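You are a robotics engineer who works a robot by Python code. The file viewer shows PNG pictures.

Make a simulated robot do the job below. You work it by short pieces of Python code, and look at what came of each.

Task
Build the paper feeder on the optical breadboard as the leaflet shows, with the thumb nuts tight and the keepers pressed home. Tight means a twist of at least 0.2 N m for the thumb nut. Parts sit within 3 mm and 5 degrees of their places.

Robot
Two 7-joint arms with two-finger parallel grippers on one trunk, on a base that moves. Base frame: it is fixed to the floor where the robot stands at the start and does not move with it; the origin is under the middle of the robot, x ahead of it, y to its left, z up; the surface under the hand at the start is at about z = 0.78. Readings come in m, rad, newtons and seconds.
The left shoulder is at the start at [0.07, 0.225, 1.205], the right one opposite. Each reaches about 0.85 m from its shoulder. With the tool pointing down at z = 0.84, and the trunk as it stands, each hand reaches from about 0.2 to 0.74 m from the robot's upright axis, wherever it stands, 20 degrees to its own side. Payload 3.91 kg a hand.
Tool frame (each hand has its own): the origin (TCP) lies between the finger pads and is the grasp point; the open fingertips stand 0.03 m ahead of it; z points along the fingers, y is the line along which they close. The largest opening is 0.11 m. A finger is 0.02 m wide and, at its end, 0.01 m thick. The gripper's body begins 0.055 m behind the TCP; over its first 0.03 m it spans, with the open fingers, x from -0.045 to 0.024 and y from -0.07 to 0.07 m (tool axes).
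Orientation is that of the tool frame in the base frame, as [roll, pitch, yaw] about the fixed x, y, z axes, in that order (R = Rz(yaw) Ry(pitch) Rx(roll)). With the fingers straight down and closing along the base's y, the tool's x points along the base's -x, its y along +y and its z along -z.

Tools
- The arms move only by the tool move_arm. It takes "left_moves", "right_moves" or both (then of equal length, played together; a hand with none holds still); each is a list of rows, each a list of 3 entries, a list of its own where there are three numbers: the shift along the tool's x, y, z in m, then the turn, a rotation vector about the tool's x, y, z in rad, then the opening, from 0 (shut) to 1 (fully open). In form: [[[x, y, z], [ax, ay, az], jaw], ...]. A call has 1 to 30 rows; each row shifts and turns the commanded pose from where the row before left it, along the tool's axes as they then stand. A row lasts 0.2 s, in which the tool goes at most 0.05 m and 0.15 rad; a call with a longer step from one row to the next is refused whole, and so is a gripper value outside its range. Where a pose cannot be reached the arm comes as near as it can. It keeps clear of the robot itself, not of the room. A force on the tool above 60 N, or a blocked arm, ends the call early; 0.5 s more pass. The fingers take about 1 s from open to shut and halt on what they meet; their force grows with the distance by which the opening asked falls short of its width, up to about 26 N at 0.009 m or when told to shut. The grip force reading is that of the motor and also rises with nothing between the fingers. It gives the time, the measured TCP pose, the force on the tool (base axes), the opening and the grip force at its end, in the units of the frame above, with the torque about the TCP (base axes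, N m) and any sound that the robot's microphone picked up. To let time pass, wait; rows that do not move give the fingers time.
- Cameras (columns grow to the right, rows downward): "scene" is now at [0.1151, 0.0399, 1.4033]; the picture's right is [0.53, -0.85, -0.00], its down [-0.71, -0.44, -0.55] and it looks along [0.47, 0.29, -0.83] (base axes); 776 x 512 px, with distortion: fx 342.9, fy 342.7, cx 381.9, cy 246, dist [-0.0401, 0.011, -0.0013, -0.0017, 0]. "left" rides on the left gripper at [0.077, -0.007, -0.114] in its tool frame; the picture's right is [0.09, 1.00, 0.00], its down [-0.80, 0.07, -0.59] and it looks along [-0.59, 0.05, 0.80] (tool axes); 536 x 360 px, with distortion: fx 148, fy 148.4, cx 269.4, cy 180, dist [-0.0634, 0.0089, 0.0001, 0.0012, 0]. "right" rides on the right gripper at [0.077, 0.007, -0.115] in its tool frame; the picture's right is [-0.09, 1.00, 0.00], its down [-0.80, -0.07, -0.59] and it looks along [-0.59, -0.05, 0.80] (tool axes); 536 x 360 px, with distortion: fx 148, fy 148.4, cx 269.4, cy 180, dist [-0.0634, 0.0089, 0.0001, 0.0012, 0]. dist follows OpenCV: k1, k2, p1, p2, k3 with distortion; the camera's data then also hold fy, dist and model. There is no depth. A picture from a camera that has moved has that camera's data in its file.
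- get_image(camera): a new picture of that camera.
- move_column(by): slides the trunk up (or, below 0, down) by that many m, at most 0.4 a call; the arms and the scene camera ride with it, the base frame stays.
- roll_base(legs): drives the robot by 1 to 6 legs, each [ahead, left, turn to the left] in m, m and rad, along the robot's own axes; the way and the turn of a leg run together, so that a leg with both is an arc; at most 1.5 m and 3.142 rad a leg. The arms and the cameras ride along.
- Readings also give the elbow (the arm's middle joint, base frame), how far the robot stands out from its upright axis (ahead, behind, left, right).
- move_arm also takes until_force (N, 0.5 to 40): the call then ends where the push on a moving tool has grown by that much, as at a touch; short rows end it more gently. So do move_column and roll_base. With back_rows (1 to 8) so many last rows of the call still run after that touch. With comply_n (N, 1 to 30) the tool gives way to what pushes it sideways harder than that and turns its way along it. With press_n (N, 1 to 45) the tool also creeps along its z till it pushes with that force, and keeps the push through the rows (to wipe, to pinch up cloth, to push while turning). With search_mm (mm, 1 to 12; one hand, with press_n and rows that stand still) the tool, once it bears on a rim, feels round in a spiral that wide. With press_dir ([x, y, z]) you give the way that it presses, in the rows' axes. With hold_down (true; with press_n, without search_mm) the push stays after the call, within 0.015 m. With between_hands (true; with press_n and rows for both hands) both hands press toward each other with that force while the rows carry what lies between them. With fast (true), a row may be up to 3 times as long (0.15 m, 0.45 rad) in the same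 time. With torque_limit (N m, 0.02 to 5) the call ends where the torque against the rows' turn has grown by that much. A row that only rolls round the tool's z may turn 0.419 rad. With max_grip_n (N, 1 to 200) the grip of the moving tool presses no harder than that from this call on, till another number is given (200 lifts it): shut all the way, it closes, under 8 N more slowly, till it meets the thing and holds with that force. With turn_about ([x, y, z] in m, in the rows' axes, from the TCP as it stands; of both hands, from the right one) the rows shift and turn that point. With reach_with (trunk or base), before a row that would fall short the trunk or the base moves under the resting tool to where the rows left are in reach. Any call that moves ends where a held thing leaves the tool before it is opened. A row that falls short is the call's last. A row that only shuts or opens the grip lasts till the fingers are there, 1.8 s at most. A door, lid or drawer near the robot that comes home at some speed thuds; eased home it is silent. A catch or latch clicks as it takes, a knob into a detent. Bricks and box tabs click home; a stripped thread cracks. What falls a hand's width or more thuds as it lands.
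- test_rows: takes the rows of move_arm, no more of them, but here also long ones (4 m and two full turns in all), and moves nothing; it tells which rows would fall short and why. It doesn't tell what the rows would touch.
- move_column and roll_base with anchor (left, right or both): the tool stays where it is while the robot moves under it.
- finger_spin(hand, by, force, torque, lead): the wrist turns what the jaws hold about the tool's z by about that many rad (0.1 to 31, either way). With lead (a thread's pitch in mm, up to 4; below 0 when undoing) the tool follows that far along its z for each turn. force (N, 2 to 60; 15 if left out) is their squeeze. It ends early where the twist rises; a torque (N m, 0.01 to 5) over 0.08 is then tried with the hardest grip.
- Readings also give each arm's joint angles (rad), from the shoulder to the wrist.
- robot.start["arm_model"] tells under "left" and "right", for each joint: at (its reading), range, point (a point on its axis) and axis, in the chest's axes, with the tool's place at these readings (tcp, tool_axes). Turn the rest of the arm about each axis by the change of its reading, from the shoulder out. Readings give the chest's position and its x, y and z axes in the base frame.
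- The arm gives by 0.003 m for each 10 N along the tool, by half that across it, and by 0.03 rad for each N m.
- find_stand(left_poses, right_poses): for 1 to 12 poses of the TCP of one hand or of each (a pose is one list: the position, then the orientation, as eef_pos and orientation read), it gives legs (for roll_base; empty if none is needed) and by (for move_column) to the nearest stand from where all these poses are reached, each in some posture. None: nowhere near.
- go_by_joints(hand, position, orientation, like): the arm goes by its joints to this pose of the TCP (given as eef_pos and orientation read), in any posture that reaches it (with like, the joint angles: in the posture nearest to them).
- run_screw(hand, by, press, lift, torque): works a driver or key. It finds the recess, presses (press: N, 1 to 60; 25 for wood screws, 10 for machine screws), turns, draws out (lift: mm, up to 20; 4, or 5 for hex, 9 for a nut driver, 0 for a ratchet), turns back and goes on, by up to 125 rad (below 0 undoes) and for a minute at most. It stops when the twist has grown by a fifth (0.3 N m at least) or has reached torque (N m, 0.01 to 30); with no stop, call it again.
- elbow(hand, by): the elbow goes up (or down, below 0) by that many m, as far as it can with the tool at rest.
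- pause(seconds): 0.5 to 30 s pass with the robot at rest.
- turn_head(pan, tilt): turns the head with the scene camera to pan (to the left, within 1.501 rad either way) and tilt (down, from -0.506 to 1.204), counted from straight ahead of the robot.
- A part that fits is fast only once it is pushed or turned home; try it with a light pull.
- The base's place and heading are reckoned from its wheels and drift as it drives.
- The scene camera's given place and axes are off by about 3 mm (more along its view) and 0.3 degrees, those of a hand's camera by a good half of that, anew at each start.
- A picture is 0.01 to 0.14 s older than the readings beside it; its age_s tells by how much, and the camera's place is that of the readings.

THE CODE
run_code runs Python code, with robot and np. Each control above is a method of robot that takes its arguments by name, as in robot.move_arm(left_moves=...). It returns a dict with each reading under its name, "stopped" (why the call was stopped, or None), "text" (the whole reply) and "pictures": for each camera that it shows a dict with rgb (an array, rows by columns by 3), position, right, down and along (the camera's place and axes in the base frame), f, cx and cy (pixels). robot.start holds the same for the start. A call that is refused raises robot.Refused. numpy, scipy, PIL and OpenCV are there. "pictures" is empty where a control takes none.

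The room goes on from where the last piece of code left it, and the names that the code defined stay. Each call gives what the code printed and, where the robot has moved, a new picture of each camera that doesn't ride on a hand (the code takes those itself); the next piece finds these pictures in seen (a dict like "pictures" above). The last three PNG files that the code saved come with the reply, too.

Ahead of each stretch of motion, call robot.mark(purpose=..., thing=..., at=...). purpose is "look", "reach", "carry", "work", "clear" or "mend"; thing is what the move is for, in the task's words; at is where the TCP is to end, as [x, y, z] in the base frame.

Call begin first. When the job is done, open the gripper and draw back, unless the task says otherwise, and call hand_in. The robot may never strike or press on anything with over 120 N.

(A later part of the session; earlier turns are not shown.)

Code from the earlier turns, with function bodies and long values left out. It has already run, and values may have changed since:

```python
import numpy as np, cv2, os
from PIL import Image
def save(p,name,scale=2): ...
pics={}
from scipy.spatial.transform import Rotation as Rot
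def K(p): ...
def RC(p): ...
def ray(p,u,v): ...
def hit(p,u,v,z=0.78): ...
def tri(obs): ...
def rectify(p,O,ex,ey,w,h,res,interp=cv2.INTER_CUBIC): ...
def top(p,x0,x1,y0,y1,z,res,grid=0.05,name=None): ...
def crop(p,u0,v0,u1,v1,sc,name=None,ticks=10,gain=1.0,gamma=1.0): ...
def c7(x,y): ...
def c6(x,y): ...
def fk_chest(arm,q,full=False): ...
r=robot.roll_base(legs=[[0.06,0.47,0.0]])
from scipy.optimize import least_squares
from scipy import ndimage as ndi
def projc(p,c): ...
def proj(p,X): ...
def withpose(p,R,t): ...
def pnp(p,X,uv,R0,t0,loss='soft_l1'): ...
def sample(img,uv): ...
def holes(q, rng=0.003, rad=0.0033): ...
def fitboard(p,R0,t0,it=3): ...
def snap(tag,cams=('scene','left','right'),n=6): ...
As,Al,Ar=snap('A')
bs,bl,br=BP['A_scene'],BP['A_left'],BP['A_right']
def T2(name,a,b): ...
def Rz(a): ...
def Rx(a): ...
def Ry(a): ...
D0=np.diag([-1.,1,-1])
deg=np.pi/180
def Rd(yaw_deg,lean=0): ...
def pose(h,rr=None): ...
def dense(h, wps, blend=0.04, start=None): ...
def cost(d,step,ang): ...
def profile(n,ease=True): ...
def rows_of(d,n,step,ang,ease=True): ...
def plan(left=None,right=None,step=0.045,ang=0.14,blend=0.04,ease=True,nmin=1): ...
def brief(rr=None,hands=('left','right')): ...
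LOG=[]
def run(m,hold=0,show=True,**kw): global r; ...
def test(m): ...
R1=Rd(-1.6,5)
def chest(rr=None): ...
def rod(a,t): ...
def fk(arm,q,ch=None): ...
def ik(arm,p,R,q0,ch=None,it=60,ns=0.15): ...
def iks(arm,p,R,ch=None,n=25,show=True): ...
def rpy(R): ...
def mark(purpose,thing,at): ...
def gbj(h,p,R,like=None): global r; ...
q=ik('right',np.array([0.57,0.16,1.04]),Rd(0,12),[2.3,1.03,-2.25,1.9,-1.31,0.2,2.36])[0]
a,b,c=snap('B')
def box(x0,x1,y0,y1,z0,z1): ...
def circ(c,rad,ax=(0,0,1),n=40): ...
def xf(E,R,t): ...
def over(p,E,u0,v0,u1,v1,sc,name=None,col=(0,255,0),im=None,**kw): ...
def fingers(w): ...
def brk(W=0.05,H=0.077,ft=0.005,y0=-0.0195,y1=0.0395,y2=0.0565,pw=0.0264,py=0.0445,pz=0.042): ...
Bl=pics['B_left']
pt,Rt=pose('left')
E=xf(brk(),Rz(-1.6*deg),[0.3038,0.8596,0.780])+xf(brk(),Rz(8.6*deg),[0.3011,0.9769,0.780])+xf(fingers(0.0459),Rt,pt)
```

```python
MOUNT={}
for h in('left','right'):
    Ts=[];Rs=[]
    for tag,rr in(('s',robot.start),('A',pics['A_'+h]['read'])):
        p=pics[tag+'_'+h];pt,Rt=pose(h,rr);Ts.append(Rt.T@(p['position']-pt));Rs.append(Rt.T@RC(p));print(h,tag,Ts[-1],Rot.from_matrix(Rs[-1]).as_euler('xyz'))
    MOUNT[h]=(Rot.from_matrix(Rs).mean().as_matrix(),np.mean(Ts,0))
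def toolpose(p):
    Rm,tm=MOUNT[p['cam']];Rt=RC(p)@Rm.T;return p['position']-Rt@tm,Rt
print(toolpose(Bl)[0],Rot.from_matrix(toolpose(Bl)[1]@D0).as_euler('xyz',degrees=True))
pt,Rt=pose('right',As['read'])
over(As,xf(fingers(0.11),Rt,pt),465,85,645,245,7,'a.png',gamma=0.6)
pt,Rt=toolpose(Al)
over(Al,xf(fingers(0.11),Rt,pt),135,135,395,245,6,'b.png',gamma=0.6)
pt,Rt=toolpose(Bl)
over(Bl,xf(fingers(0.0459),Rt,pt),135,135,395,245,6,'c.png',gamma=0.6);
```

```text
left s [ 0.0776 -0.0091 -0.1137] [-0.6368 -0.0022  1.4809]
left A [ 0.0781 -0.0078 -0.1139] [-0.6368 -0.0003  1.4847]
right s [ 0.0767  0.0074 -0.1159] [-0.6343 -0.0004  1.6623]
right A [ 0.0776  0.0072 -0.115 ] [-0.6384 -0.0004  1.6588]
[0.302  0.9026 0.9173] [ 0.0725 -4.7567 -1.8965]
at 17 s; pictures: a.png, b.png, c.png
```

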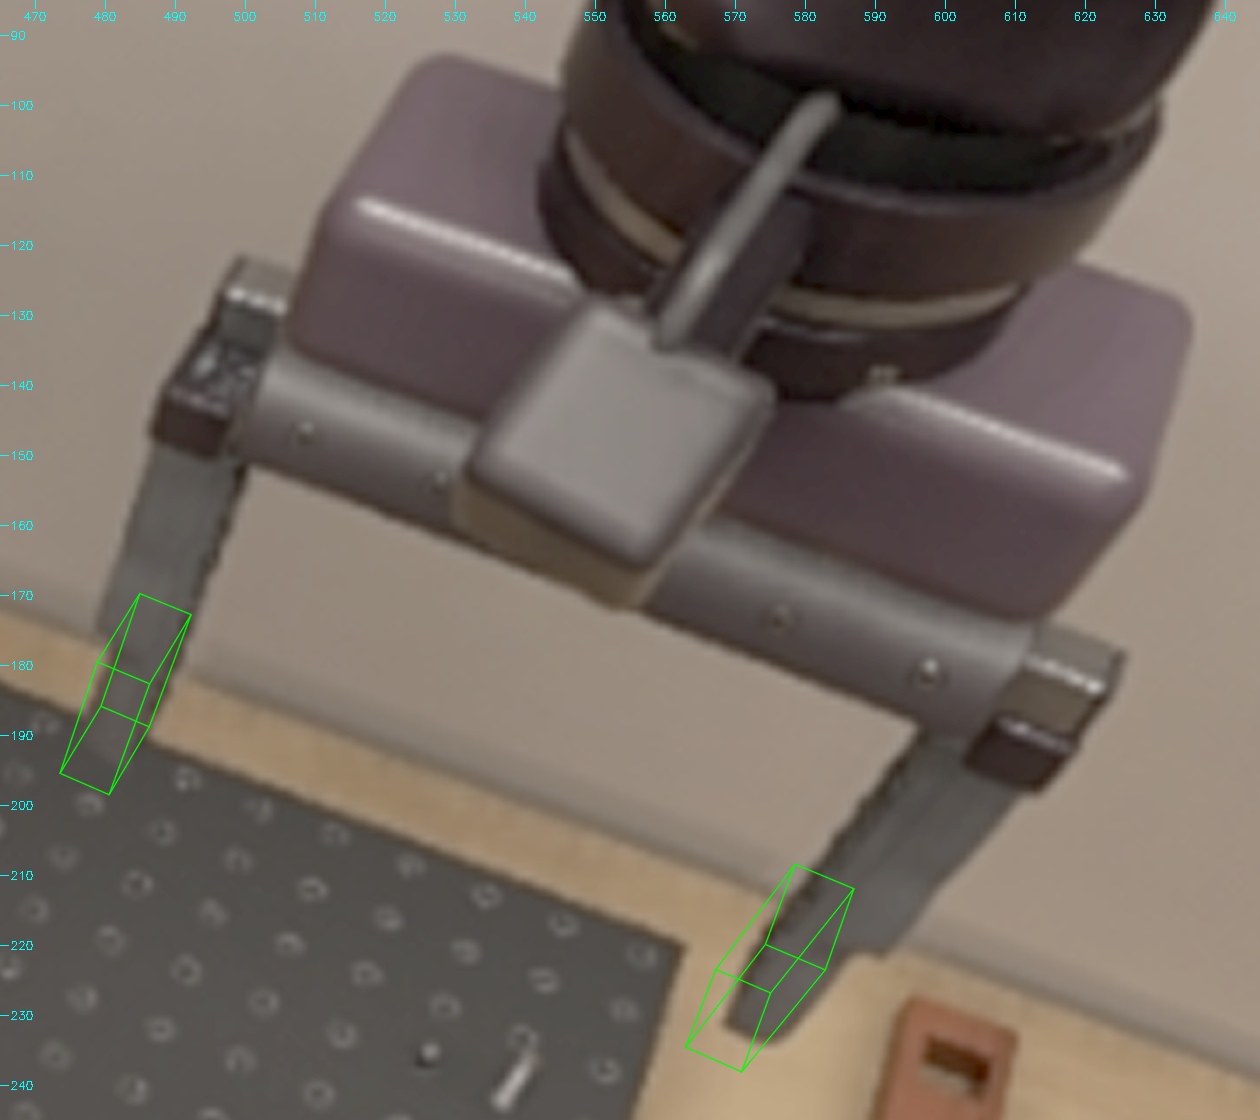

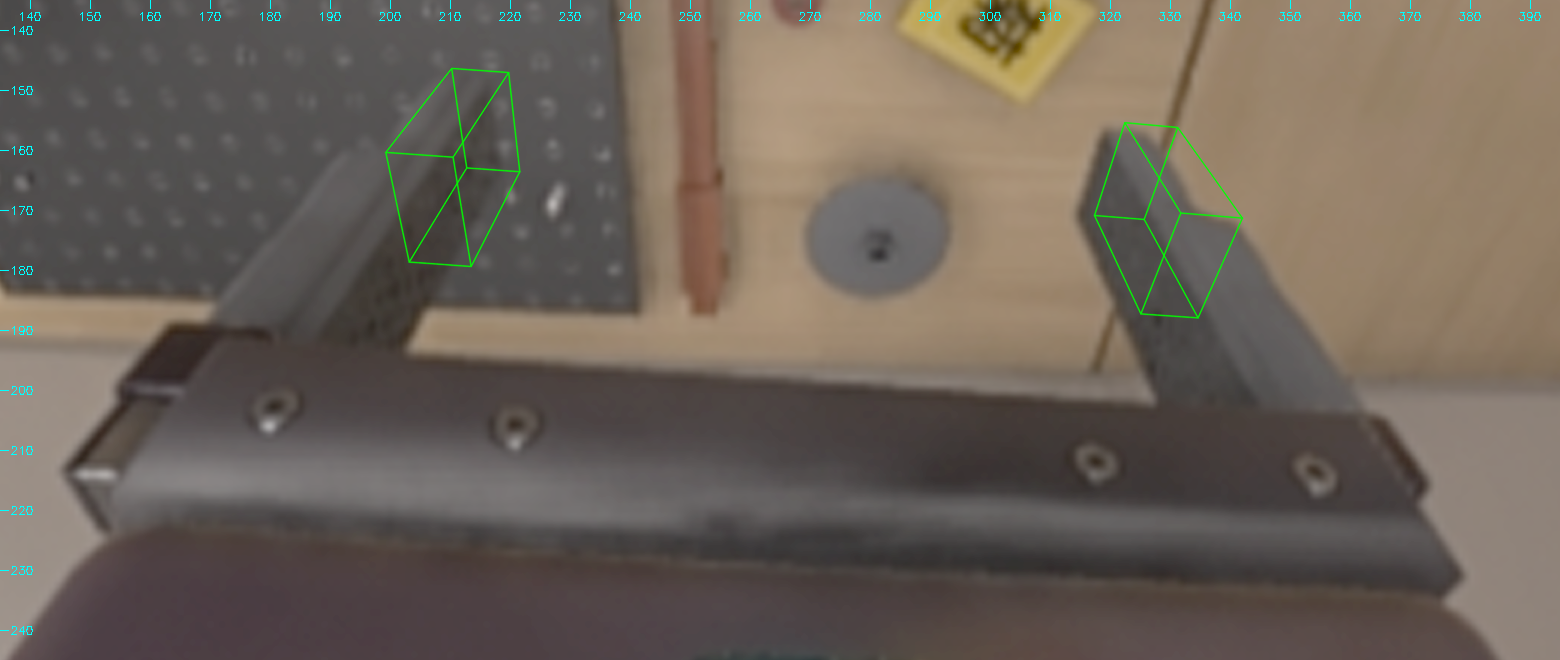

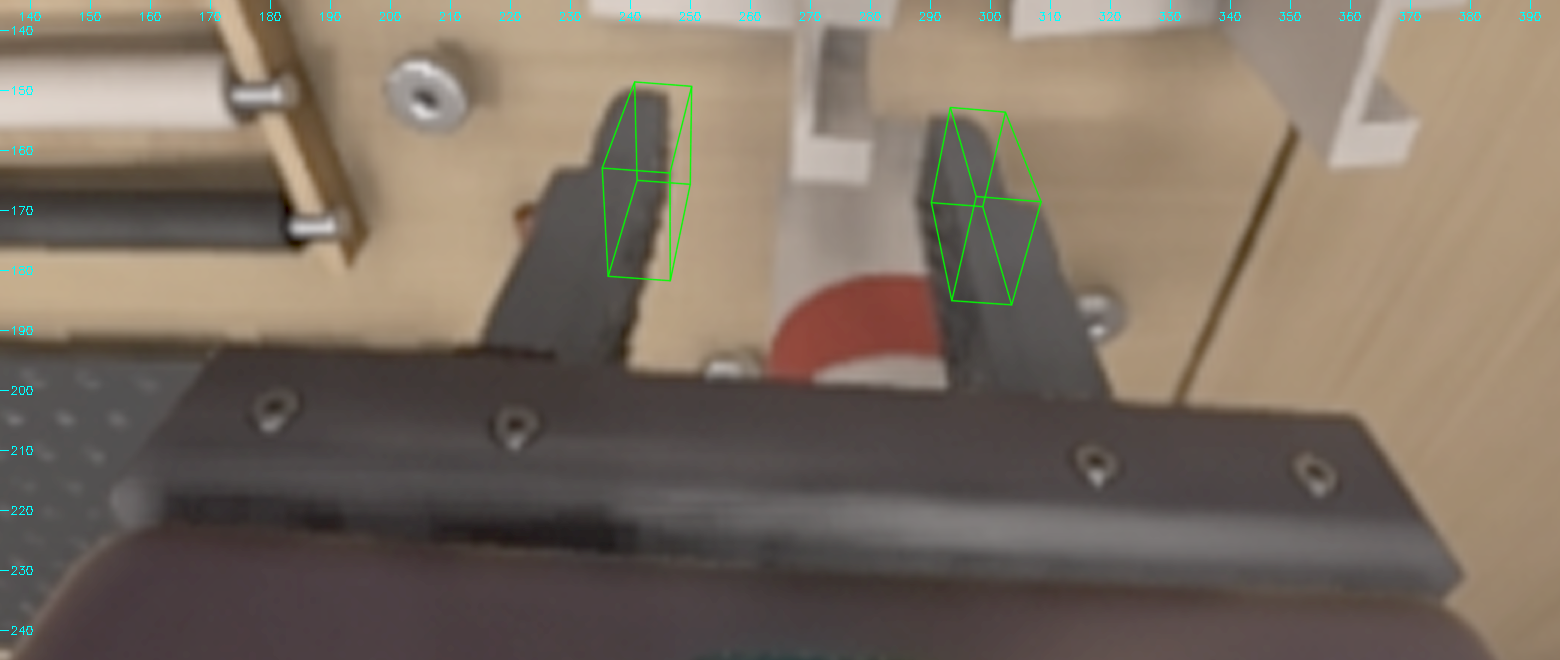

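```python
def tiles(items,sc=14,half=12,name='a.png',cols=4,**kw):
    T=[]
    for it in items:
        p,u,v=it[:3];u=round(u);v=round(v);im=crop(p,u-half,v-half,u+half,v+half,sc,ticks=5,**kw)
        if len(it)>3: over(p,it[3],u-half,v-half,u+half,v+half,sc,im=im)
        T.append(im)
    while len(T)%cols: T.append(0*T[0])
    Image.fromarray(np.vstack([np.hstack(T[i:i+cols]) for i in range(0,len(T),cols)])).save(name)
Br=pics['B_right']
tiles([(Bl,181,203),(Bl,221,206),(Bl,318,212),(Bl,354,213),(Bl,205,307),(Bl,317,308),(Bl,242,158),(Bl,294,162),(Al,213,156),(Al,321,164)],gamma=0.6,name='a.png')
tiles([(Br,176,215),(Br,216,213),(Br,322,207),(Br,366,204),(Br,190,328),(Br,317,326),(Br,216,164),(Br,330,154)],gamma=0.6,name='b.png')
```

```text
at 17 s; pictures: a.png, b.png
```

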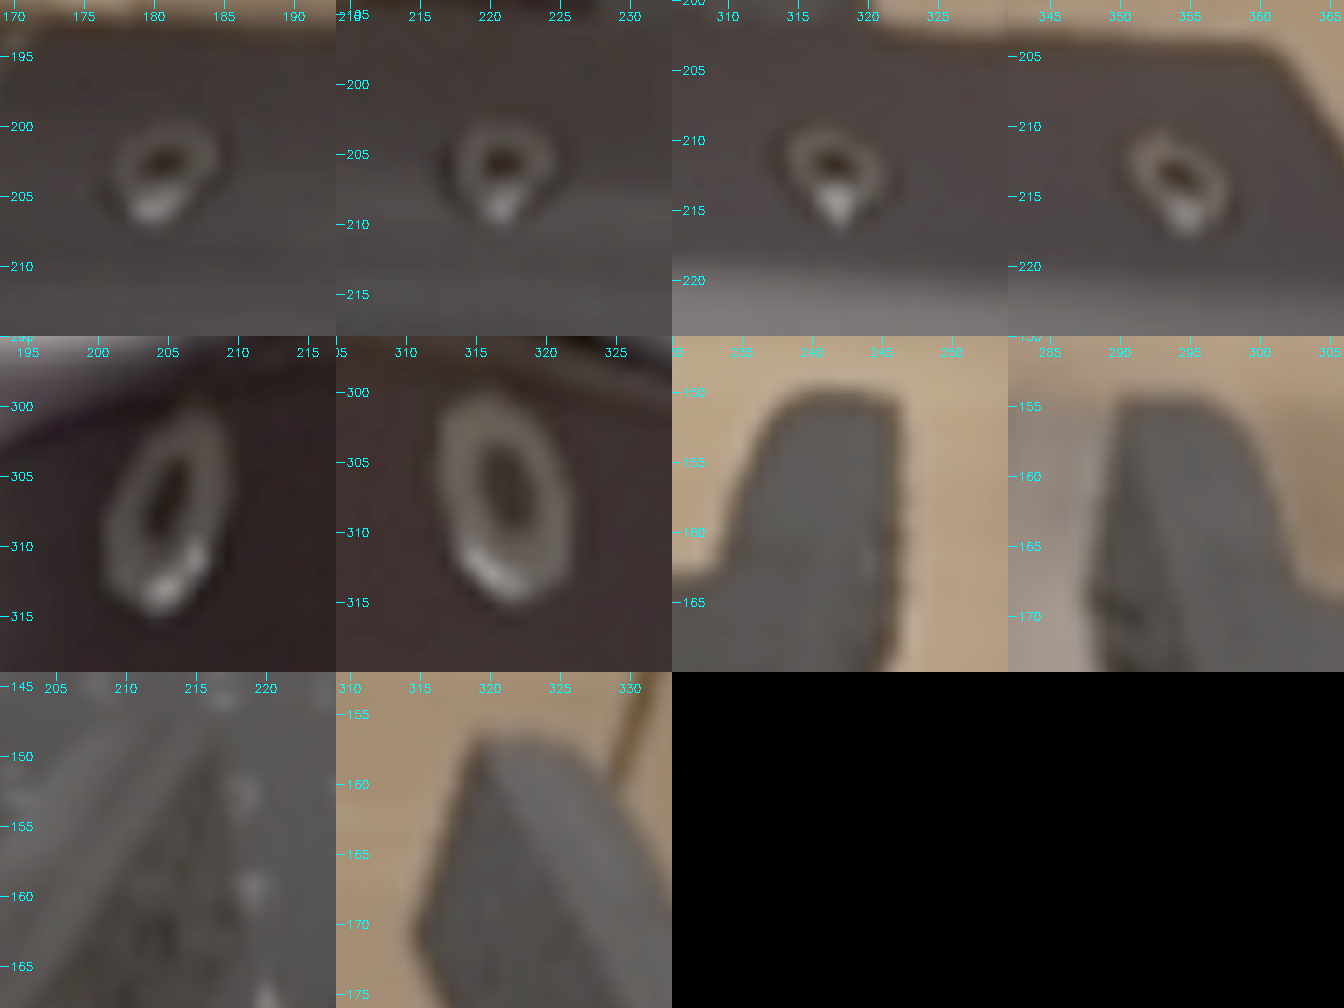

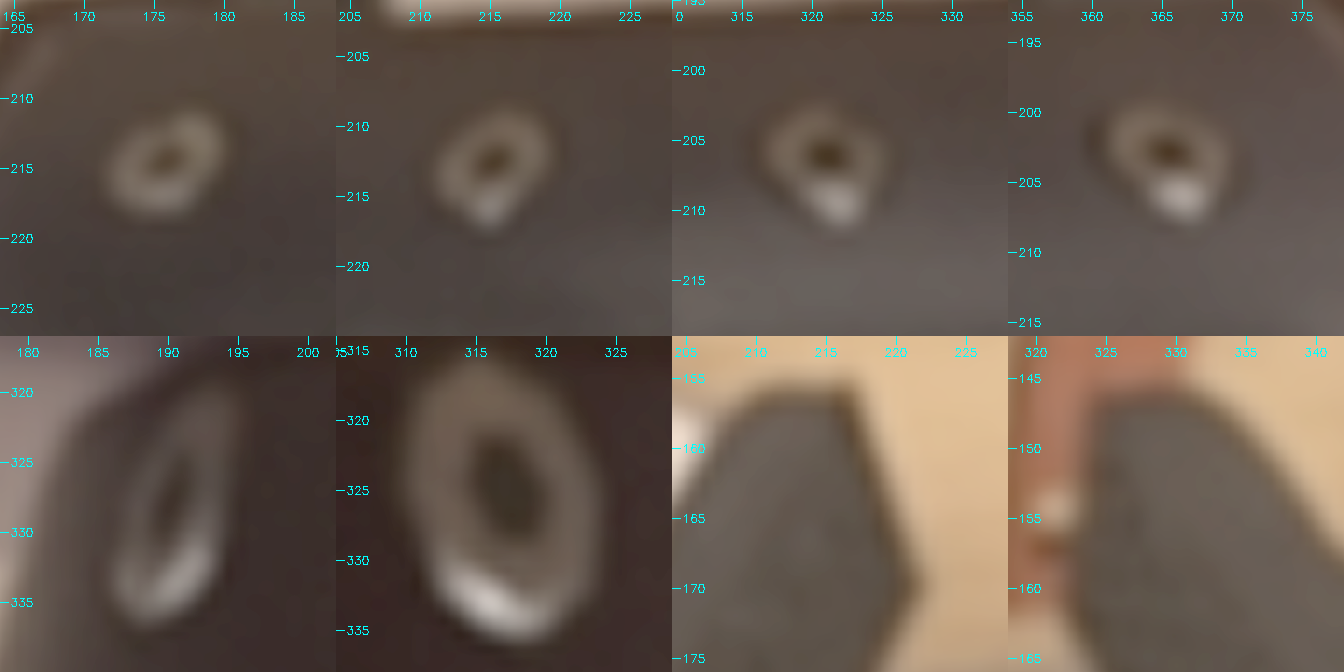

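```python
# gripper features: (name, sign of y, u, v, opening or None)
GF={'left':[('s1',-1,180.7,202.7,None),('s2',-1,220.9,205.6,None),('s2',1,317.5,211.7,None),('s1',1,354.2,213.4,None),('b',-1,204.9,307.4,None),('b',1,317.4,307.2,None),
            ('tA',-1,246.6,150.0,0.0459),('tA',1,289.8,154.0,0.0459),('tB',-1,246.6,166.5,0.0459),('tB',1,287.4,168.8,0.0459),('tA',1,318.7,156.1,0.1101),('tB',1,314.3,170.7,0.1101)],
    'right':[('s1',-1,175.9,214.5,None),('s2',-1,215.3,212.5,None),('s2',1,321.1,206.2,None),('s1',1,365.6,202.9,None),('b',-1,190.2,328.0,None),('b',1,317.3,324.8,None),
            ('tA',-1,217.1,155.2,0.1099),('tB',-1,222.0,170.0,0.1099),('tA',1,323.8,145.9,0.1099),('tB',1,322.0,161.0,0.1099)]}
NOM={'left':(MOUNT['left'][0],np.array([0.0775,-0.0082,-0.114])),'right':(MOUNT['right'][0],np.array([0.0772,0.0072,-0.1153]))}
def gfit_res(x):
    res=[];P={'s1':x[12:15],'s2':x[15:18],'b':x[18:21]};xt,zt,dy=x[21:24]
    for i,h in enumerate(('left','right')):
        R=NOM[h][0]@Rot.from_rotvec(x[6*i:6*i+3]).as_matrix();t=NOM[h][1]+NOM[h][0]@x[6*i+3:6*i+6]
        for nm,sg,u,v,w in GF[h]:
            if w is None: X=P[nm]*[1,sg,1];sd=0.15 if nm!='b' else 0.5
            else: X=np.array([xt if nm=='tA' else -xt,sg*(w/2+dy),zt]);sd=np.array([0.25,0.3 if nm=='tA' else 1.0])
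            res+=list((projc(pics['A_'+h],(X-t)@R)-[u,v])/sd)
        res+=list(x[6*i:6*i+3]/0.004)+list(x[6*i+3:6*i+6]/[0.002,0.002,0.004])
    res+=[(xt-0.01)/0.001,(zt-0.03)/0.001,dy/0.0005,(x[12]-x[15])/0.0002,(x[14]-x[17])/0.0002]
    return np.array(res)
x0=np.r_[np.zeros(12),0.02,0.045,-0.06,0.02,0.025,-0.06,0.035,0.02,-0.12,0.01,0.03,0]
o=least_squares(gfit_res,x0,x_scale=0.001);xg=o.x;print(np.round(o.fun,1));print(xg*1000)
print('sd',np.sqrt(np.diag(np.linalg.inv(o.jac.T@o.jac)))*1000)
TRUE={h:(NOM[h][0]@Rot.from_rotvec(xg[6*i:6*i+3]).as_matrix(),NOM[h][1]+NOM[h][0]@xg[6*i+3:6*i+6]) for i,h in enumerate(('left','right'))}
print({h:TRUE[h][1] for h in TRUE})
```

```text
[-4.9  1.  -9.9  0.8 -7.7 -0.5 -1.7  0.5 16.4 -6.4  8.6  2.5  4.6  2.3  5.  -0.7  5.4 -0.4  4.1  0.1  4.6 -0.3  4.4  0.1 -0.4 -5.1  1.3  2.7 -0.4 -1.   1.3
 -1.1 -3.6 -0.1 -5.3 -0.6 -1.8 -0.6  2.6 -2.9  8.4  6.4  3.7  0.   4.3  0.5  0.  -0.4 -0.4  1.4  0.9 -4.1  0.7  0.6 -0.2  1.  -0.3 -0.2  1.3  0.6 -0.5]
[  -1.7967  -20.3048    5.103     5.4172   -0.8598   -3.9917    3.4332  -16.2796    2.7494    1.1631   -0.4604    3.9725   18.3051   50.34    -59.4485
   18.1867   27.6764  -59.3545   30.4655   14.9172 -106.4214    9.7137   29.8028    0.6272]
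sd [2.9842 1.3476 1.0786 0.185  0.6934 1.0729 2.9824 2.015  1.0055 0.3635 0.6761 1.0258 1.408  1.2311 1.5683 1.422  0.6846 1.578  1.6434 0.524  1.0892 0.2482
 0.9029 0.2242]
{'left': array([ 0.081 , -0.0031, -0.1167]), 'right': array([ 0.0751,  0.0082, -0.1118])}
at 17 s; pictures: none, as the robot has not moved
```

```python
def gfit_res(x):
    res=[];P={'s1':x[12:15],'s2':x[15:18],'b':x[18:21]};xt,zt,dy=x[21:24]
    for i,h in enumerate(('left','right')):
        R=NOM[h][0]@Rot.from_rotvec(x[6*i:6*i+3]).as_matrix();t=NOM[h][1]+NOM[h][0]@x[6*i+3:6*i+6]
        for nm,sg,u,v,w in GF[h]:
            if w is None: X=P[nm]*[1,sg,1]+([0,x[24],0] if nm!='b' else x[25:28]*(sg>0));sd=0.15 if nm!='b' else 0.5
            else: X=np.array([xt if nm=='tA' else -xt,sg*(w/2+dy),zt]);sd=np.array([0.25,0.3 if nm=='tA' else 1.0])
            res+=list((projc(pics['A_'+h],(X-t)@R)-[u,v])/sd)
        res+=list(x[6*i:6*i+3]/0.004)+list(x[6*i+3:6*i+6]/[0.002,0.002,0.004])
    res+=[(xt-0.01)/0.001,(zt-0.03)/0.001,dy/0.0005,(x[12]-x[15])/0.0002,(x[14]-x[17])/0.0002]+list(x[25:28]/[0.01,0.01,0.0005])
    return np.array(res)
x0=np.r_[np.zeros(12),0.02,0.045,-0.06,0.02,0.025,-0.06,0.035,0.02,-0.12,0.01,0.03,0,0,0,0,0]
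o=least_squares(gfit_res,x0,x_scale=0.001);xg=o.x;print(np.round(o.fun,1));print(xg*1000)
print('sd',np.sqrt(np.diag(np.linalg.inv(o.jac.T@o.jac)))*1000)
TRUE={h:(NOM[h][0]@Rot.from_rotvec(xg[6*i:6*i+3]).as_matrix(),NOM[h][1]+NOM[h][0]@xg[6*i+3:6*i+6]) for i,h in enumerate(('left','right'))}
print({h:TRUE[h][1] for h in TRUE})
def cor(p):
    # picture with corrected camera pose in the base frame
    h=p['cam'];Rt=RC(p)@NOM[h][0].T;pt=p['position']-Rt@NOM[h][1]
    q=withpose(p,Rt@TRUE[h][0],pt+Rt@TRUE[h][1]);q['tcp']=pt;q['Rt']=Rt;return q
def boardpose(q,R0,t0,it=3):
    R,t,n,e=fitboard(q,R0.T@RC(q),R0.T@(q['position']-t0),it)
    Rb=RC(q)@R.T;tb=q['position']-Rb@t
    print('holes',n,'rms %.2f'%e,'board',tb,'rpy',np.round(Rot.from_matrix(Rb).as_euler('xyz',degrees=True),2));return Rb,tb,withpose(q,R,t)
for k,z in (('A_left',0.797),('A_right',0.797),('B_right',0.797)):
    boardpose(cor(pics[k]),Rz(2.5*deg),np.array([0.6185,0.5865,z]))
```

```text
[-0.3 -0.   0.1  0.4  0.2 -0.6  0.1  0.4 -0.  -0.1 -0.3 -0.5 -0.1  0.9  0.5 -0.7 -0.1 -1.1 -0.9 -0.3  0.6  0.7  0.2 -0.1 -0.4  0.6 -0.   1.5 -0.3 -0.4  0.3
 -0.2 -0.2  0.5 -0.2 -0.3 -0.1 -0.1  0.   0.   0.2  0.4  0.3 -1.   0.1 -0.1  0.2  0.2 -0.8  1.1  0.6 -0.5  0.1 -0.4 -0.2  1.5 -0.7 -0.4  0.6  0.1 -0.1  0.4
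 -0.6  0.2]
[  -1.697     2.3699   -0.1976    3.0606   -0.6621   -1.4656    2.5692   -2.0776    0.3196   -0.7463   -0.4837    6.0306   22.3182   45.7377  -62.6631
   22.2914   25.1011  -62.6512   24.4037   19.0547 -104.3108    9.3251   29.5993    0.3198    0.1931    3.7435   -6.1968    0.1131]
sd [3.0178 2.4237 1.1099 0.4224 0.6891 1.0731 3.0133 2.3571 1.0091 0.4238 0.6726 1.0199 1.4719 1.2925 1.6044 1.4882 0.7187 1.6162 1.9102 0.7642 1.0889 0.2433
 0.9027 0.2222 0.1679 1.1034 0.615  0.1965]
{'left': array([ 0.0792, -0.0053, -0.1148]), 'right': array([ 0.0741,  0.0062, -0.1102])}
holes 127 rms 0.16 board [0.6188 0.5872 0.7948] rpy [ 0.07 -0.2   2.48]
holes 137 rms 0.23 board [0.6193 0.5868 0.7942] rpy [0.09 0.41 2.64]
holes 117 rms 0.09 board [0.6183 0.5861 0.7953] rpy [0.09 0.25 2.66]
at 17 s; pictures: none, as the robot has not moved
```

```python
BRD=(Rz(2.55*deg),np.array([0.6188,0.5867,0.7948]))
Rs_=BRD[0]@RC(bs);ts_=BRD[0]@bs['position']+BRD[1]
SCOR=(RC(As).T@Rs_,RC(As).T@(ts_-As['position']));print('scene corr',Rot.from_matrix(SCOR[0]).as_rotvec(),SCOR[1])
def cor(p):
    h=p['cam']
    if h=='scene': return withpose(p,RC(p)@SCOR[0],p['position']+RC(p)@SCOR[1])
    Rt=RC(p)@NOM[h][0].T;pt=p['position']-Rt@NOM[h][1]
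    q=withpose(p,Rt@TRUE[h][0],pt+Rt@TRUE[h][1]);q['tcp']=pt;q['Rt']=Rt;return q
def intool(p):
    q=withpose(p,*TRUE[p['cam']]);q['tcp']=np.zeros(3);q['Rt']=np.eye(3);return q
class Bx:
    def __init__(s,x0,x1,y0,y1,z0,z1,R=np.eye(3),t=np.zeros(3)): s.lo=np.array([x0,y0,z0]);s.hi=np.array([x1,y1,z1]);s.R=R;s.t=np.array(t,float)
    def mv(s,R,t): return Bx(s.lo[0],s.hi[0],s.lo[1],s.hi[1],s.lo[2],s.hi[2],R@s.R,R@s.t+t)
    def hides(s,o,X,eps=0.0002):
        o=s.R.T@(o-s.t);d=(X-s.t)@s.R-o;d=np.where(np.abs(d)<1e-9,1e-9,d);a=(s.lo+eps-o)/d;b=(s.hi-eps-o)/d
        t0=np.minimum(a,b).max(1);t1=np.maximum(a,b).min(1);return (t0<t1)&(t0<1)&(t1>0)
class Cy:
    def __init__(s,rad,z0,z1,R=np.eye(3),t=np.zeros(3)): s.rad=rad;s.z0=z0;s.z1=z1;s.R=R;s.t=np.array(t,float)
    def mv(s,R,t): return Cy(s.rad,s.z0,s.z1,R@s.R,R@s.t+t)
    def hides(s,o,X,eps=0.0002):
        o=s.R.T@(o-s.t);d=(X-s.t)@s.R-o;d=np.where(np.abs(d)<1e-9,1e-9,d)
        a=(d[:,:2]**2).sum(1);b=d[:,:2]@o[:2];c=o[:2]@o[:2]-(s.rad-eps)**2;D=b*b-a*c;sq=np.sqrt(np.maximum(D,0))
        za=(s.z0+eps-o[2])/d[:,2];zb=(s.z1-eps-o[2])/d[:,2]
        t0=np.maximum((-b-sq)/a,np.minimum(za,zb));t1=np.minimum((-b+sq)/a,np.maximum(za,zb));return (D>0)&(t0<t1)&(t0<1)&(t1>0)
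def gripocc(q,w,pad=0.0015):
    B=[Bx(-.045,.026,-.075,.075,-.105,-.053)]
    for sg in(1,-1):
        for th,z0,z1 in((0.010,0.0,0.03),(0.018,-0.06,0.006)):
            a,b=sorted([sg*(w/2-pad*0.5),sg*(w/2+th+pad)]);B.append(Bx(-.01-pad,.01+pad,a,b,z0,z1+pad))
    return [b.mv(q['Rt'],q['tcp']) for b in B]
def seg(a,b,n=10,cut=0.12): a=np.array(a,float);b=np.array(b,float);return np.linspace(a+(b-a)*cut,b-(b-a)*cut,n)
def efit(views,model,x0,sd,rng=(2.5,1.5,1.0,1.0),mins=3.0,show=True,names=None):
    # views: (picture, extra occluders); model(x, picture)->(polylines, occluders)
    x=np.array(x0,float);x0=x.copy();sd=np.array(sd,float);free=sd>0
    for rg in rng:
        obs=[]
        for q,occ in views:
            E,oc=model(x,q);X=np.vstack(E);uv=proj(q,X);tg=np.vstack([np.gradient(proj(q,e),axis=0) for e in E]);ln=np.linalg.norm(tg,axis=1)
            nr=np.stack([-tg[:,1],tg[:,0]],1)/np.maximum(ln,1e-9)[:,None];c=(X-q['position'])@RC(q)
            ok=(c[:,2]>0.01)&(np.hypot(c[:,0],c[:,1])<2.6*c[:,2])&(uv>3).all(1)&(uv[:,0]<q['rgb'].shape[1]-4)&(uv[:,1]<q['rgb'].shape[0]-4)&(ln>0.05)
            for b in list(oc)+list(occ): ok&=~b.hides(q['position'],X)
            if 'cf' not in q or q.get('cf_id')!=id(q['rgb']): q['cf']=[ndi.spline_filter(q['rgb'][...,k].astype(float)) for k in range(3)];q['cf_id']=id(q['rgb'])
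            ss=np.arange(-rg-0.5,rg+0.51,0.125);S=uv[:,None]+ss[None,:,None]*nr[:,None]
            I=np.stack([ndi.map_coordinates(cf,[S[...,1],S[...,0]],order=3,prefilter=False,mode='nearest') for cf in q['cf']],-1)
            G=np.sqrt(((I[:,8:]-I[:,:-8])**2).mean(-1));k=G.argmax(1);ii=np.arange(len(k));g=G[ii,k]
            ok&=(k>0)&(k<G.shape[1]-1)&(g>mins);k=np.clip(k,1,G.shape[1]-2)
            off=ss[4:-4][k]+0.125*0.5*(G[ii,k-1]-G[ii,k+1])/np.minimum(G[ii,k-1]-2*G[ii,k]+G[ii,k+1],-1e-6)
            w=np.minimum(g/20,1)**0.5*np.minimum(ln,1.5)**0.5
            obs.append((ok,uv[ok]+off[ok,None]*nr[ok],nr[ok],w[ok]))
        def f(z):
            xx=x.copy();xx[free]=z;res=[]
            for (q,occ),(ok,m,nr,w) in zip(views,obs):
                d=((proj(q,np.vstack(model(xx,q)[0])[ok])-m)*nr).sum(1)/0.35
                res.append(w*np.sign(d)*np.sqrt(np.log1p(d*d)))
            return np.concatenate(res+[(xx-x0)[free]/sd[free]])
        o=least_squares(f,x[free],x_scale=sd[free],diff_step=None,max_nfev=25);x[free]=o.x
    err=np.zeros(len(x));err[free]=np.sqrt(np.diag(np.linalg.inv(o.jac.T@o.jac)))
    if show:
        print('pts',[int(ob[0].sum()) for ob in obs],'rms',np.round(np.sqrt((o.fun**2).mean())*0.35,2))
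        print('  '+' '.join('%s=%.2f(%.2f)'%(names[i] if names else i,x[i]*1000,err[i]*1000) for i in range(len(x)) if free[i]))
    efit.obs=obs;return x
def vis(q,model,x,occ=()):
    E,oc=model(x,q);out=[]
    for e in E:
        ok=np.ones(len(e),bool)
        for b in list(oc)+list(occ): ok&=~b.hides(q['position'],e)
        for i in range(len(e)-1):
            if ok[i] and ok[i+1]: out.append(e[i:i+2])
    return out
def brk_model(d):
    W,H,ft,y0,y1,y2,pw,py,hr=d;a=W/2;b=pw/2;E=[]
    for sx in(1,-1):
        E+=[seg([sx*a,y0,ft],[sx*a,y1,ft],24),seg([sx*a,y1,ft],[sx*a,y1,H],24),seg([sx*a,y2,0],[sx*a,y2,H],24),seg([sx*a,y1,H],[sx*a,y2,H],8),
            seg([sx*a,y2,H],[sx*b,y2,H],6,0.2),seg([sx*b,y2,H],[sx*b,py,H],6,0.2)]
    E+=[seg([-a,y0,ft],[a,y0,ft],20),seg([-a,y1,H],[a,y1,H],20),seg([-b,py,H],[b,py,H],10)]+circ([0,0,ft],hr,n=17)+circ([0,0.025,ft],hr,n=17)
    return E,[Bx(-a,a,y0,y1+0.001,0,ft),Bx(-a,a,y1,py,0,H),Bx(-a,-b,y1,y2,0,H),Bx(b,a,y1,y2,0,H),Bx(-a,a,y1,y2,0,H-0.035)]
def placed(mod,R,t): return xf(mod[0],R,t),[b.mv(R,t) for b in mod[1]]
def two(x,q):
    m=brk_model(x[7:]);a=placed(m,Rz(x[2]),np.array([x[0],x[1],x[6]]));b=placed(m,Rz(x[5]),np.array([x[3],x[4],x[6]]));return a[0]+b[0],a[1]+b[1]
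qA,qB,qS=cor(Al),cor(Bl),cor(As)
x0=[0.305,0.8635,-1.6*deg,0.3022,0.9808,8.6*deg,0.781,0.05,0.077,0.005,-0.0195,0.0395,0.0565,0.0264,0.0445,0.003]
nm='x1 y1 a1 x2 y2 a2 z W H ft y0 yu yb pw py hr'.split()
for vs in ([(qA,[]),(qB,gripocc(qB,0.046)),(qS,[])],[(qB,gripocc(qB,0.046))]):
    xb=efit(vs,two,x0,[.003,.003,.03,.003,.003,.03,.003,.001,.002,.001,.001,.001,.001,.001,.001,.001] if len(vs)>1 else [.003,.003,.03,.003,.003,.03,.003]+[0]*9,names=nm,rng=(3,2,1.2,1));x0=xb
over(qB,vis(qB,two,xb),215,90,395,200,8,'a.png');
```

```text
scene corr [ 0.0016 -0.001   0.0002] [-0.0005  0.0054  0.0076]
pts [331, 461, 303] rms 0.23
  x1=303.22(0.07) y1=863.34(0.11) a1=-28.20(1.95) x2=300.39(0.07) y2=979.59(0.11) a2=157.16(1.92) z=783.73(0.86) W=49.41(0.07) H=78.13(0.87) ft=5.02(0.86) y0=-19.12(0.13) yu=39.40(0.13) yb=56.68(0.13) pw=26.44(0.17) py=43.04(0.14) hr=2.76(0.07)
pts [463] rms 0.17
  x1=303.35(0.10) y1=863.16(0.06) a1=-29.37(2.32) x2=300.44(0.10) y2=979.42(0.12) a2=156.53(2.28) z=783.69(0.18)
at 17 s; pictures: a.png
```

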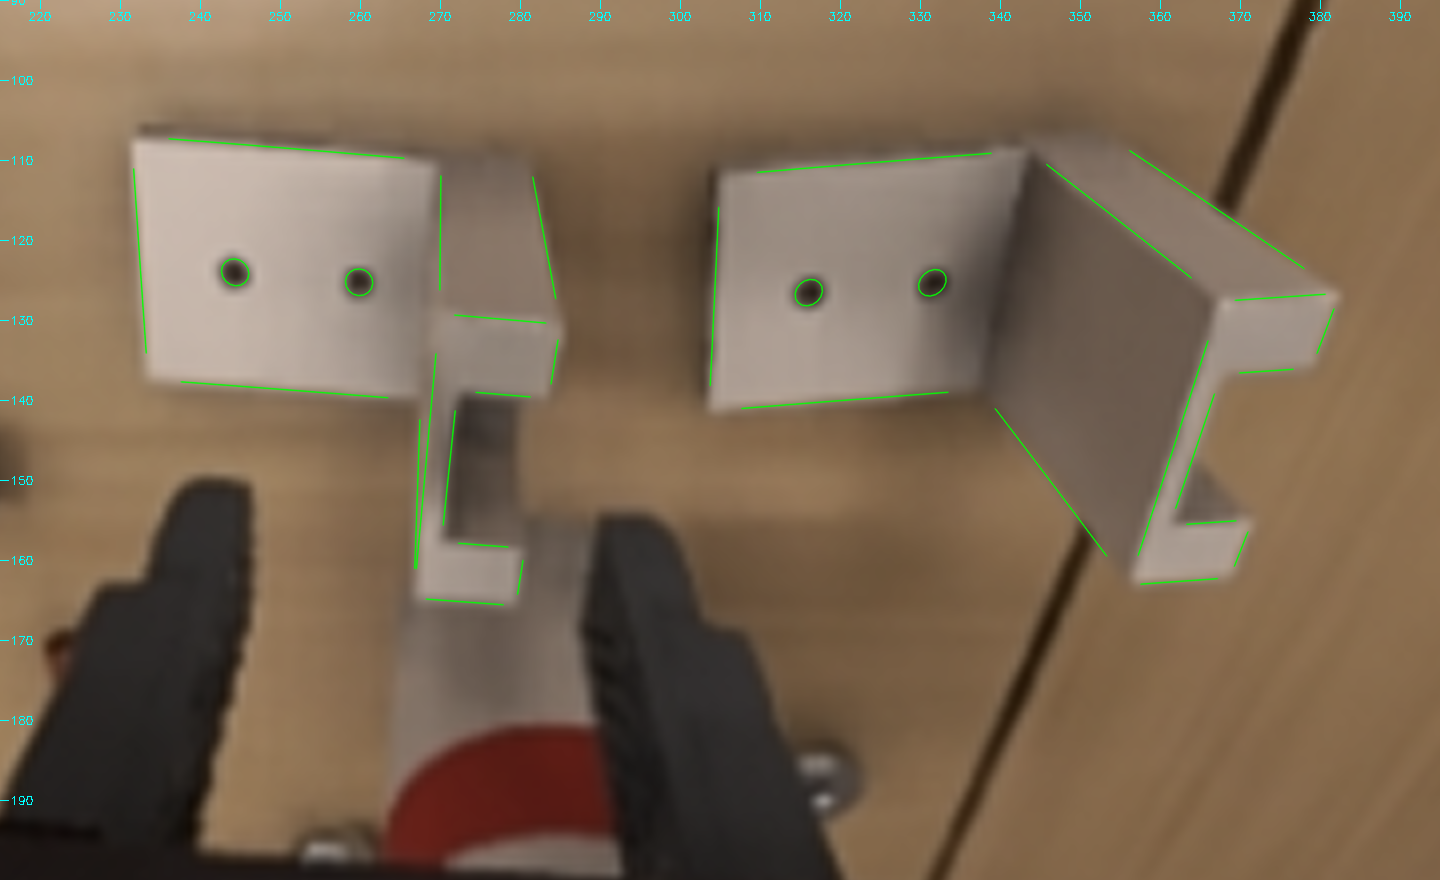

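```python
def plan(left=None,right=None,step=0.045,ang=0.14,blend=0.04,ease=True,nmin=1,sl=None,sr=None):
    st={'left':sl,'right':sr}
    st={h:((v['tcp'],v['Rt']) if isinstance(v,dict) else v) for h,v in st.items()}
    ds={h:dense(h,w,blend,st[h]) for h,w in(('left',left),('right',right)) if w}
    tot=max(cost(d,step,ang)[-1] for d in ds.values());n=nmin
    while profile(n,ease)[1]<tot-1e-3: n+=1
    return {h+'_moves':rows_of(d,n,step,ang,ease) for h,d in ds.items()}
def addjaw(m,h,j):
    m={k:list(v) for k,v in m.items()}
    for k in m: m[k].append([[0,0,0],[0,0,0],float(j) if k==h+'_moves' else m[k][-1][2]])
    return m
BD=xb[7:].copy()
Rb1=Rz(xb[2]);tb1=np.array([xb[0],xb[1],xb[6]])
Rg=Rb1@Rd(0,3);C=tb1+Rb1@[0,0.0412,BD[1]-0.012];G=C-0.018*Rg[:,2];print(G)
mark('reach','roll bracket',G)
m=plan(left=[(G-0.028*Rg[:,2],Rg,0.38),(G,Rg,0.38)],sl=qB,step=0.02,blend=0.01)
run(addjaw(m,'left',0.0),hold=1)
a,b=snap('C',('scene','left'))
qC=cor(b)
over(qC,vis(qC,two,xb,gripocc(qC,0.004)),205,90,385,210,8,'a.png');
```

```text
[0.3036 0.9044 0.8678]
t 19.0 stopped None
  left [0.3011 0.9003 0.8685] rpy* [-0.03 -3.32 -1.41] F [-0.2, 0.0, 0.2] M [-0.06, 0.03, -0.01] w 0.0031 gf 26.2 q [ 0.65  2.05 -1.24  2.31 -0.87 -0.06  1.87]
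  > left joints allow a turn about the tool's z of: [5.061, -1.047]
at 19 s; pictures: scene, a.png
```

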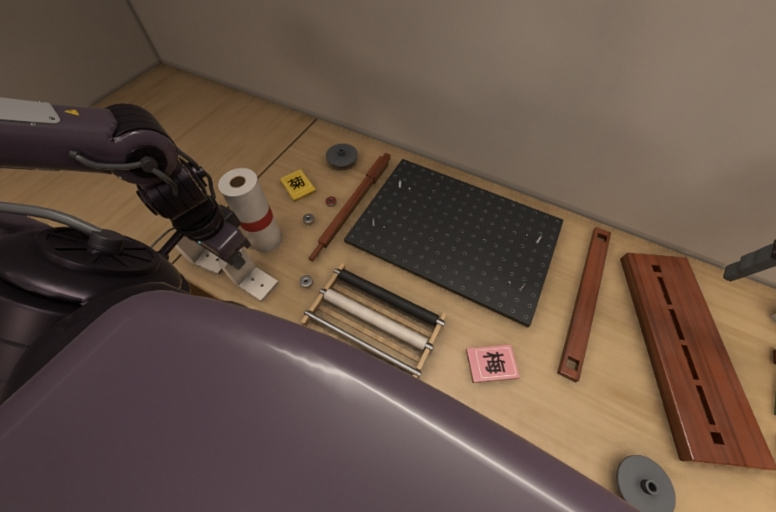

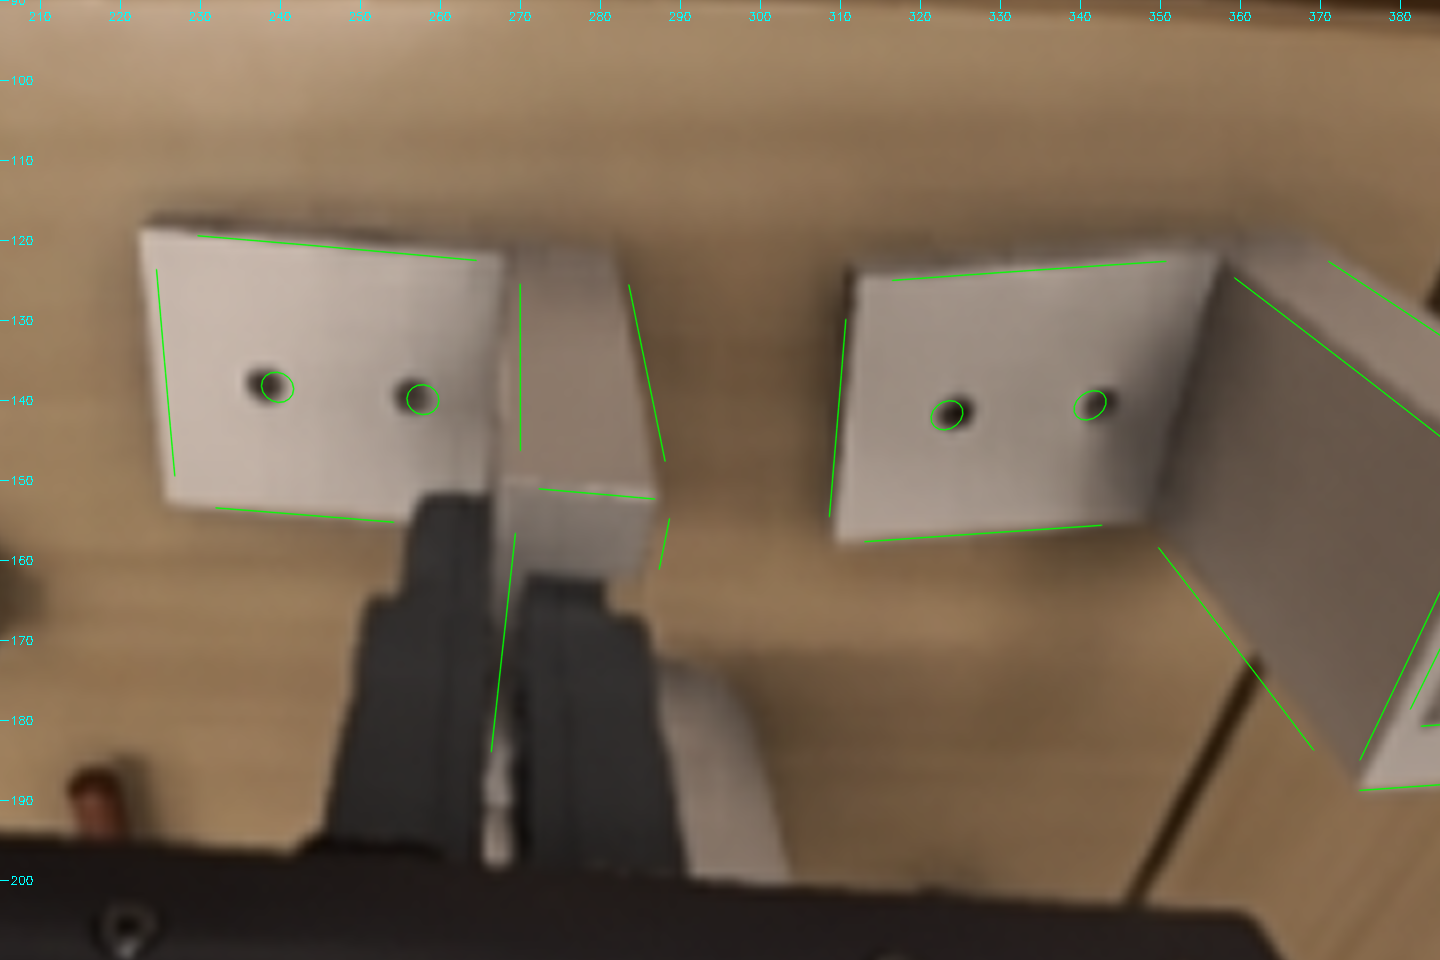

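```python
def eul(R): return np.round(Rot.from_matrix(R@D0).as_euler('xyz',degrees=True),2)
for q in (qB,qC):
    rr=q['read'];pf,Rf,_,_=fk('left',rr['left_joint angles'],chest(rr))
    print('cam',q['tcp'],eul(q['Rt']),'read',rr['left_eef_pos'],eul(pose('left',rr)[1]),'fk',pf,eul(Rf),'chest',rr['chest position'],rr['robot x, y, heading'])
print(m)
def inhand(p,model,R0,t0,w,sdr=0.02,sdt=0.003,sd=None,extra=(),rng=(3,2,1.2,1),mins=3.0):
    # model: (polylines, occluders) in the part's frame; returns its pose in the tool frame
    q=intool(p);f=lambda x,q_:placed(model,R0@Rot.from_rotvec(x[3:]).as_matrix(),t0+R0@x[:3])
    x=efit([(q,gripocc(q,w))]+list(extra),f,np.zeros(6),sd if sd is not None else [sdt]*3+[sdr]*3,names='x y z rx ry rz'.split(),rng=rng,mins=mins)
    inhand.E=vis(q,f,x,gripocc(q,w));inhand.q=q
    return R0@Rot.from_rotvec(x[3:]).as_matrix(),t0+R0@x[:3]
Rh,th=inhand(pics['C_left'],brk_model(BD),qC['Rt'].T@Rb1,qC['Rt'].T@(tb1-[0,0.002,0]-qC['tcp']),0.004)
print(th,Rot.from_matrix(D0@Rh).as_euler('xyz',degrees=True));print('base',qC['Rt']@th+qC['tcp'],Rot.from_matrix(qC['Rt']@Rh).as_euler('xyz',degrees=True))
xc=efit([(qC,gripocc(qC,0.004))],two,xb-np.r_[0,0.002,np.zeros(14)],[.003,.003,.03,.003,.003,.03,.003]+[0]*9,names=nm)
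```

```text
cam [0.3016 0.9024 0.917 ] [ 0.07 -4.76 -1.9 ] read [0.3014, 0.9037, 0.9166] [ 0.15 -4.76 -1.81] fk [0.2973 0.8997 0.9184] [ 0.02 -5.01 -2.01] chest [0.0597, 0.4664, 1.2036] [0.0581, 0.4657, -0.009]
cam [0.301  0.9023 0.8698] [ 0.15 -3.34 -1.33] read [0.3011, 0.9003, 0.8685] [-0.03 -3.32 -1.41] fk [0.2978 0.8994 0.8704] [ 0.1  -3.59 -1.37] chest [0.0598, 0.4665, 1.2036] [0.0581, 0.4657, -0.009]
{'left_moves': [[[0.0009800442859245776, 0.001505625717464861, 0.01635410453109219], [0.0007530190167472134, 0.022782087764021436, -0.0027480144400152443], 0.3892062013204627], [[0.0002935246765448526, 0.000522978011294088, 0.01643717594438468], [0.00026047639010730154, 0.007880539332876002, -0.0009505641496145609], 0.38], [[8.487764894991125e-18, 6.649516902202027e-18, 0.016452852568738963], [0.0, 0.0, 0.0], 0.38]]}
pts [155] rms 0.18
  x=-1.14(0.14) y=0.41(0.10) z=1.70(0.30) rx=7.16(2.16) ry=2.47(2.52) rz=13.25(3.75)
[ 0.0027 -0.0408  0.0843] [0.2815 3.4799 0.3962]
base [0.3022 0.8616 0.7854] [ 0.4111  0.1386 -0.9231]
pts [399] rms 0.19
  x1=302.49(0.08) y1=861.36(0.06) a1=-16.99(3.00) x2=299.30(0.07) y2=980.25(0.11) a2=160.13(1.85) z=784.86(0.12)
at 19 s; pictures: none, as the robot has not moved
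```

```python
def rim(c,ax,rad,h0,h1,cam,n=10):
    # the two silhouette lines of a cylinder
    c=np.array(c,float);ax=np.array(ax,float);v=cam-c;v=v-ax*(v@ax);d=np.linalg.norm(v);v/=d;u=np.cross(ax,v);ca=rad/d;sa=np.sqrt(max(1-ca*ca,0))
    return [np.linspace(c+rad*(ca*v+sg*sa*u)+ax*h0,c+rad*(ca*v+sg*sa*u)+ax*h1,n) for sg in(1,-1)]
def studE(q,hs,hp,rs_=0.0025):
    E=[]
    for bx in(-0.075,0.05):
        for sg in(1,-1):
            for by,h in((0.1625,hs),(0.1375,hp)):
                c=np.array([bx,sg*by,0]);E+=rim(c,[0,0,1],rs_,0,h,q['position'])+circ(c+[0,0,h],rs_)
    return E
Rb_,tb_,bBr=boardpose(cor(Br),*BRD)
items=[]
for q in (bs,bl,bBr):
    for c in ([0.05,-0.15,0.01],[-0.075,-0.15,0.01],[0.05,0.15,0.01],[-0.075,0.15,0.01]):
        u,v=proj(q,c)[0];items.append((q,u,v,studE(q,0.022,0.006)))
tiles(items,sc=11,half=16,gamma=0.7)
```

```text
holes 117 rms 0.09 board [0.6183 0.5861 0.7953] rpy [0.09 0.25 2.66]
at 19 s; pictures: a.png
```

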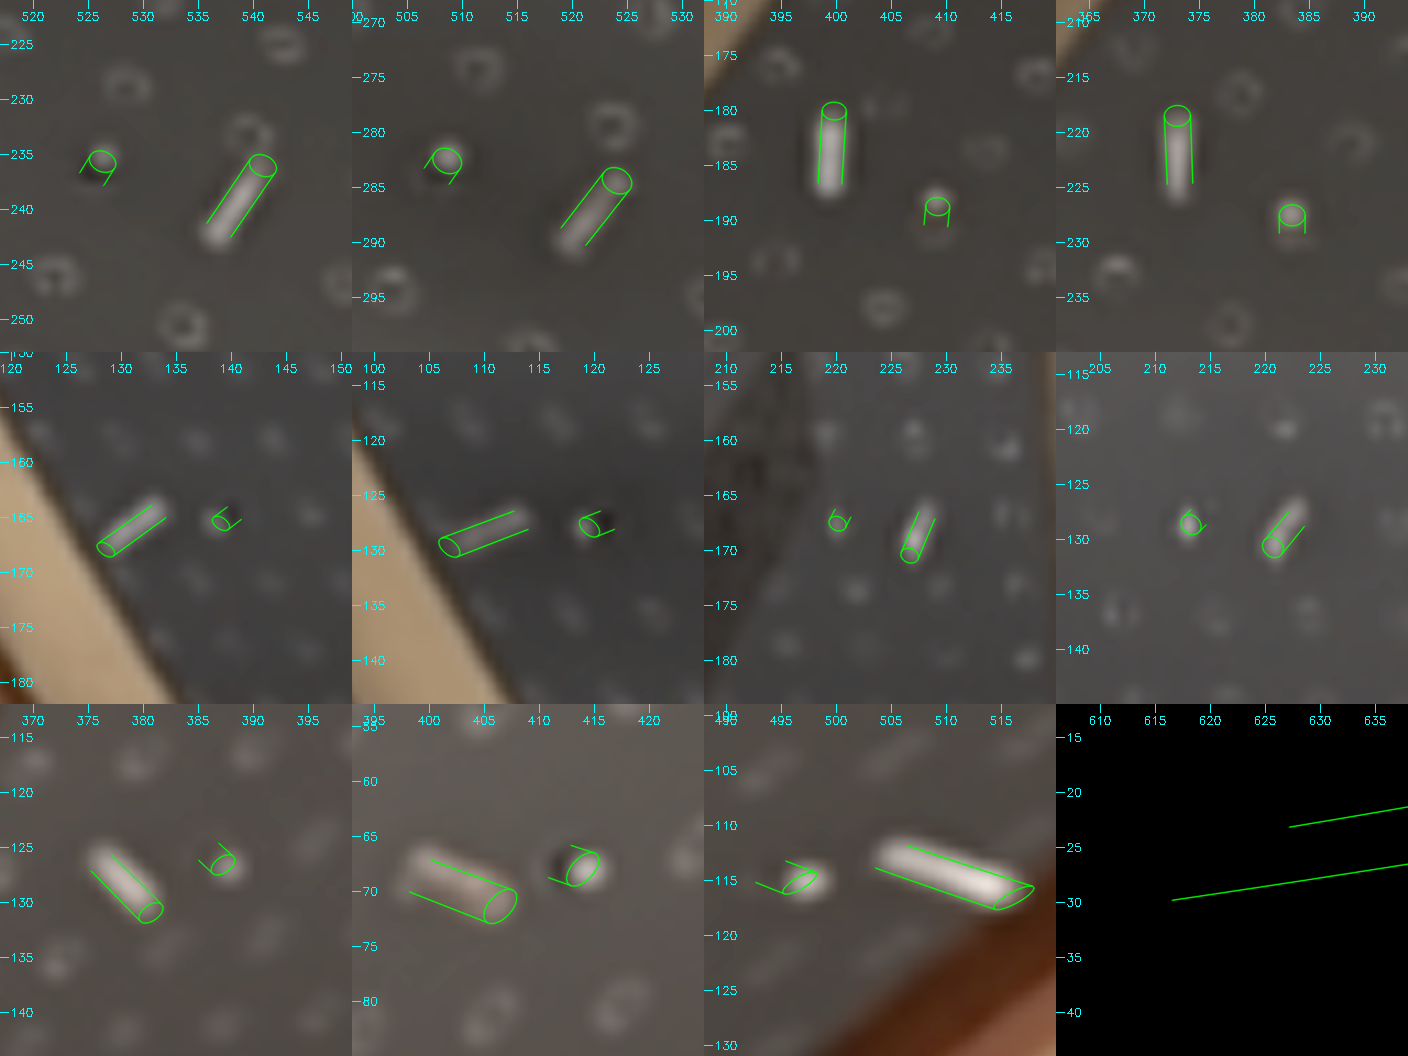

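```python
def station(row,side,B=None):
    B=B or BRD;return B[0]@(Rz(0) if side<0 else Rz(np.pi)),B[0]@np.array([0.05 if row=='rear' else -0.075,side*0.1625,0])+B[1]
def tool_for(Rp,tp,Rh,th): Rt=Rp@Rh.T;return tp-Rt@th,Rt
Rh=qC['Rt'].T@Rz(-0.017);th=qC['Rt'].T@(np.array([0.30249,0.86136,0.78486])-qC['tcp'])
Rs1,ts1=station('rear',-1)
Ph,Rhov=tool_for(Rs1,ts1+[0,0,0.031],Rh,th);print(Ph,eul(Rhov))
m=plan(left=[([0.300,0.897,0.915],),([0.335,0.79,0.935],),([0.5,0.64,0.95],),(Ph+[-0.01,0.01,0.03],Rhov),(Ph,)],step=0.04)
test(m)
```

```text
[0.672  0.4673 0.9108] [ 0.15 -3.34  2.2 ]
18 rows: left hand would fall short: row 12, 13, 14, 15, 16, 17, 18 (row 12: joint 1, 2 at its end (1 is at the shoulder); short by 0.011 m and 0.0 rad; another posture of the arm reaches the last pose; with reach_with the robot looks for a place from which the rows are in reach)
at 19 s; pictures: scene
```

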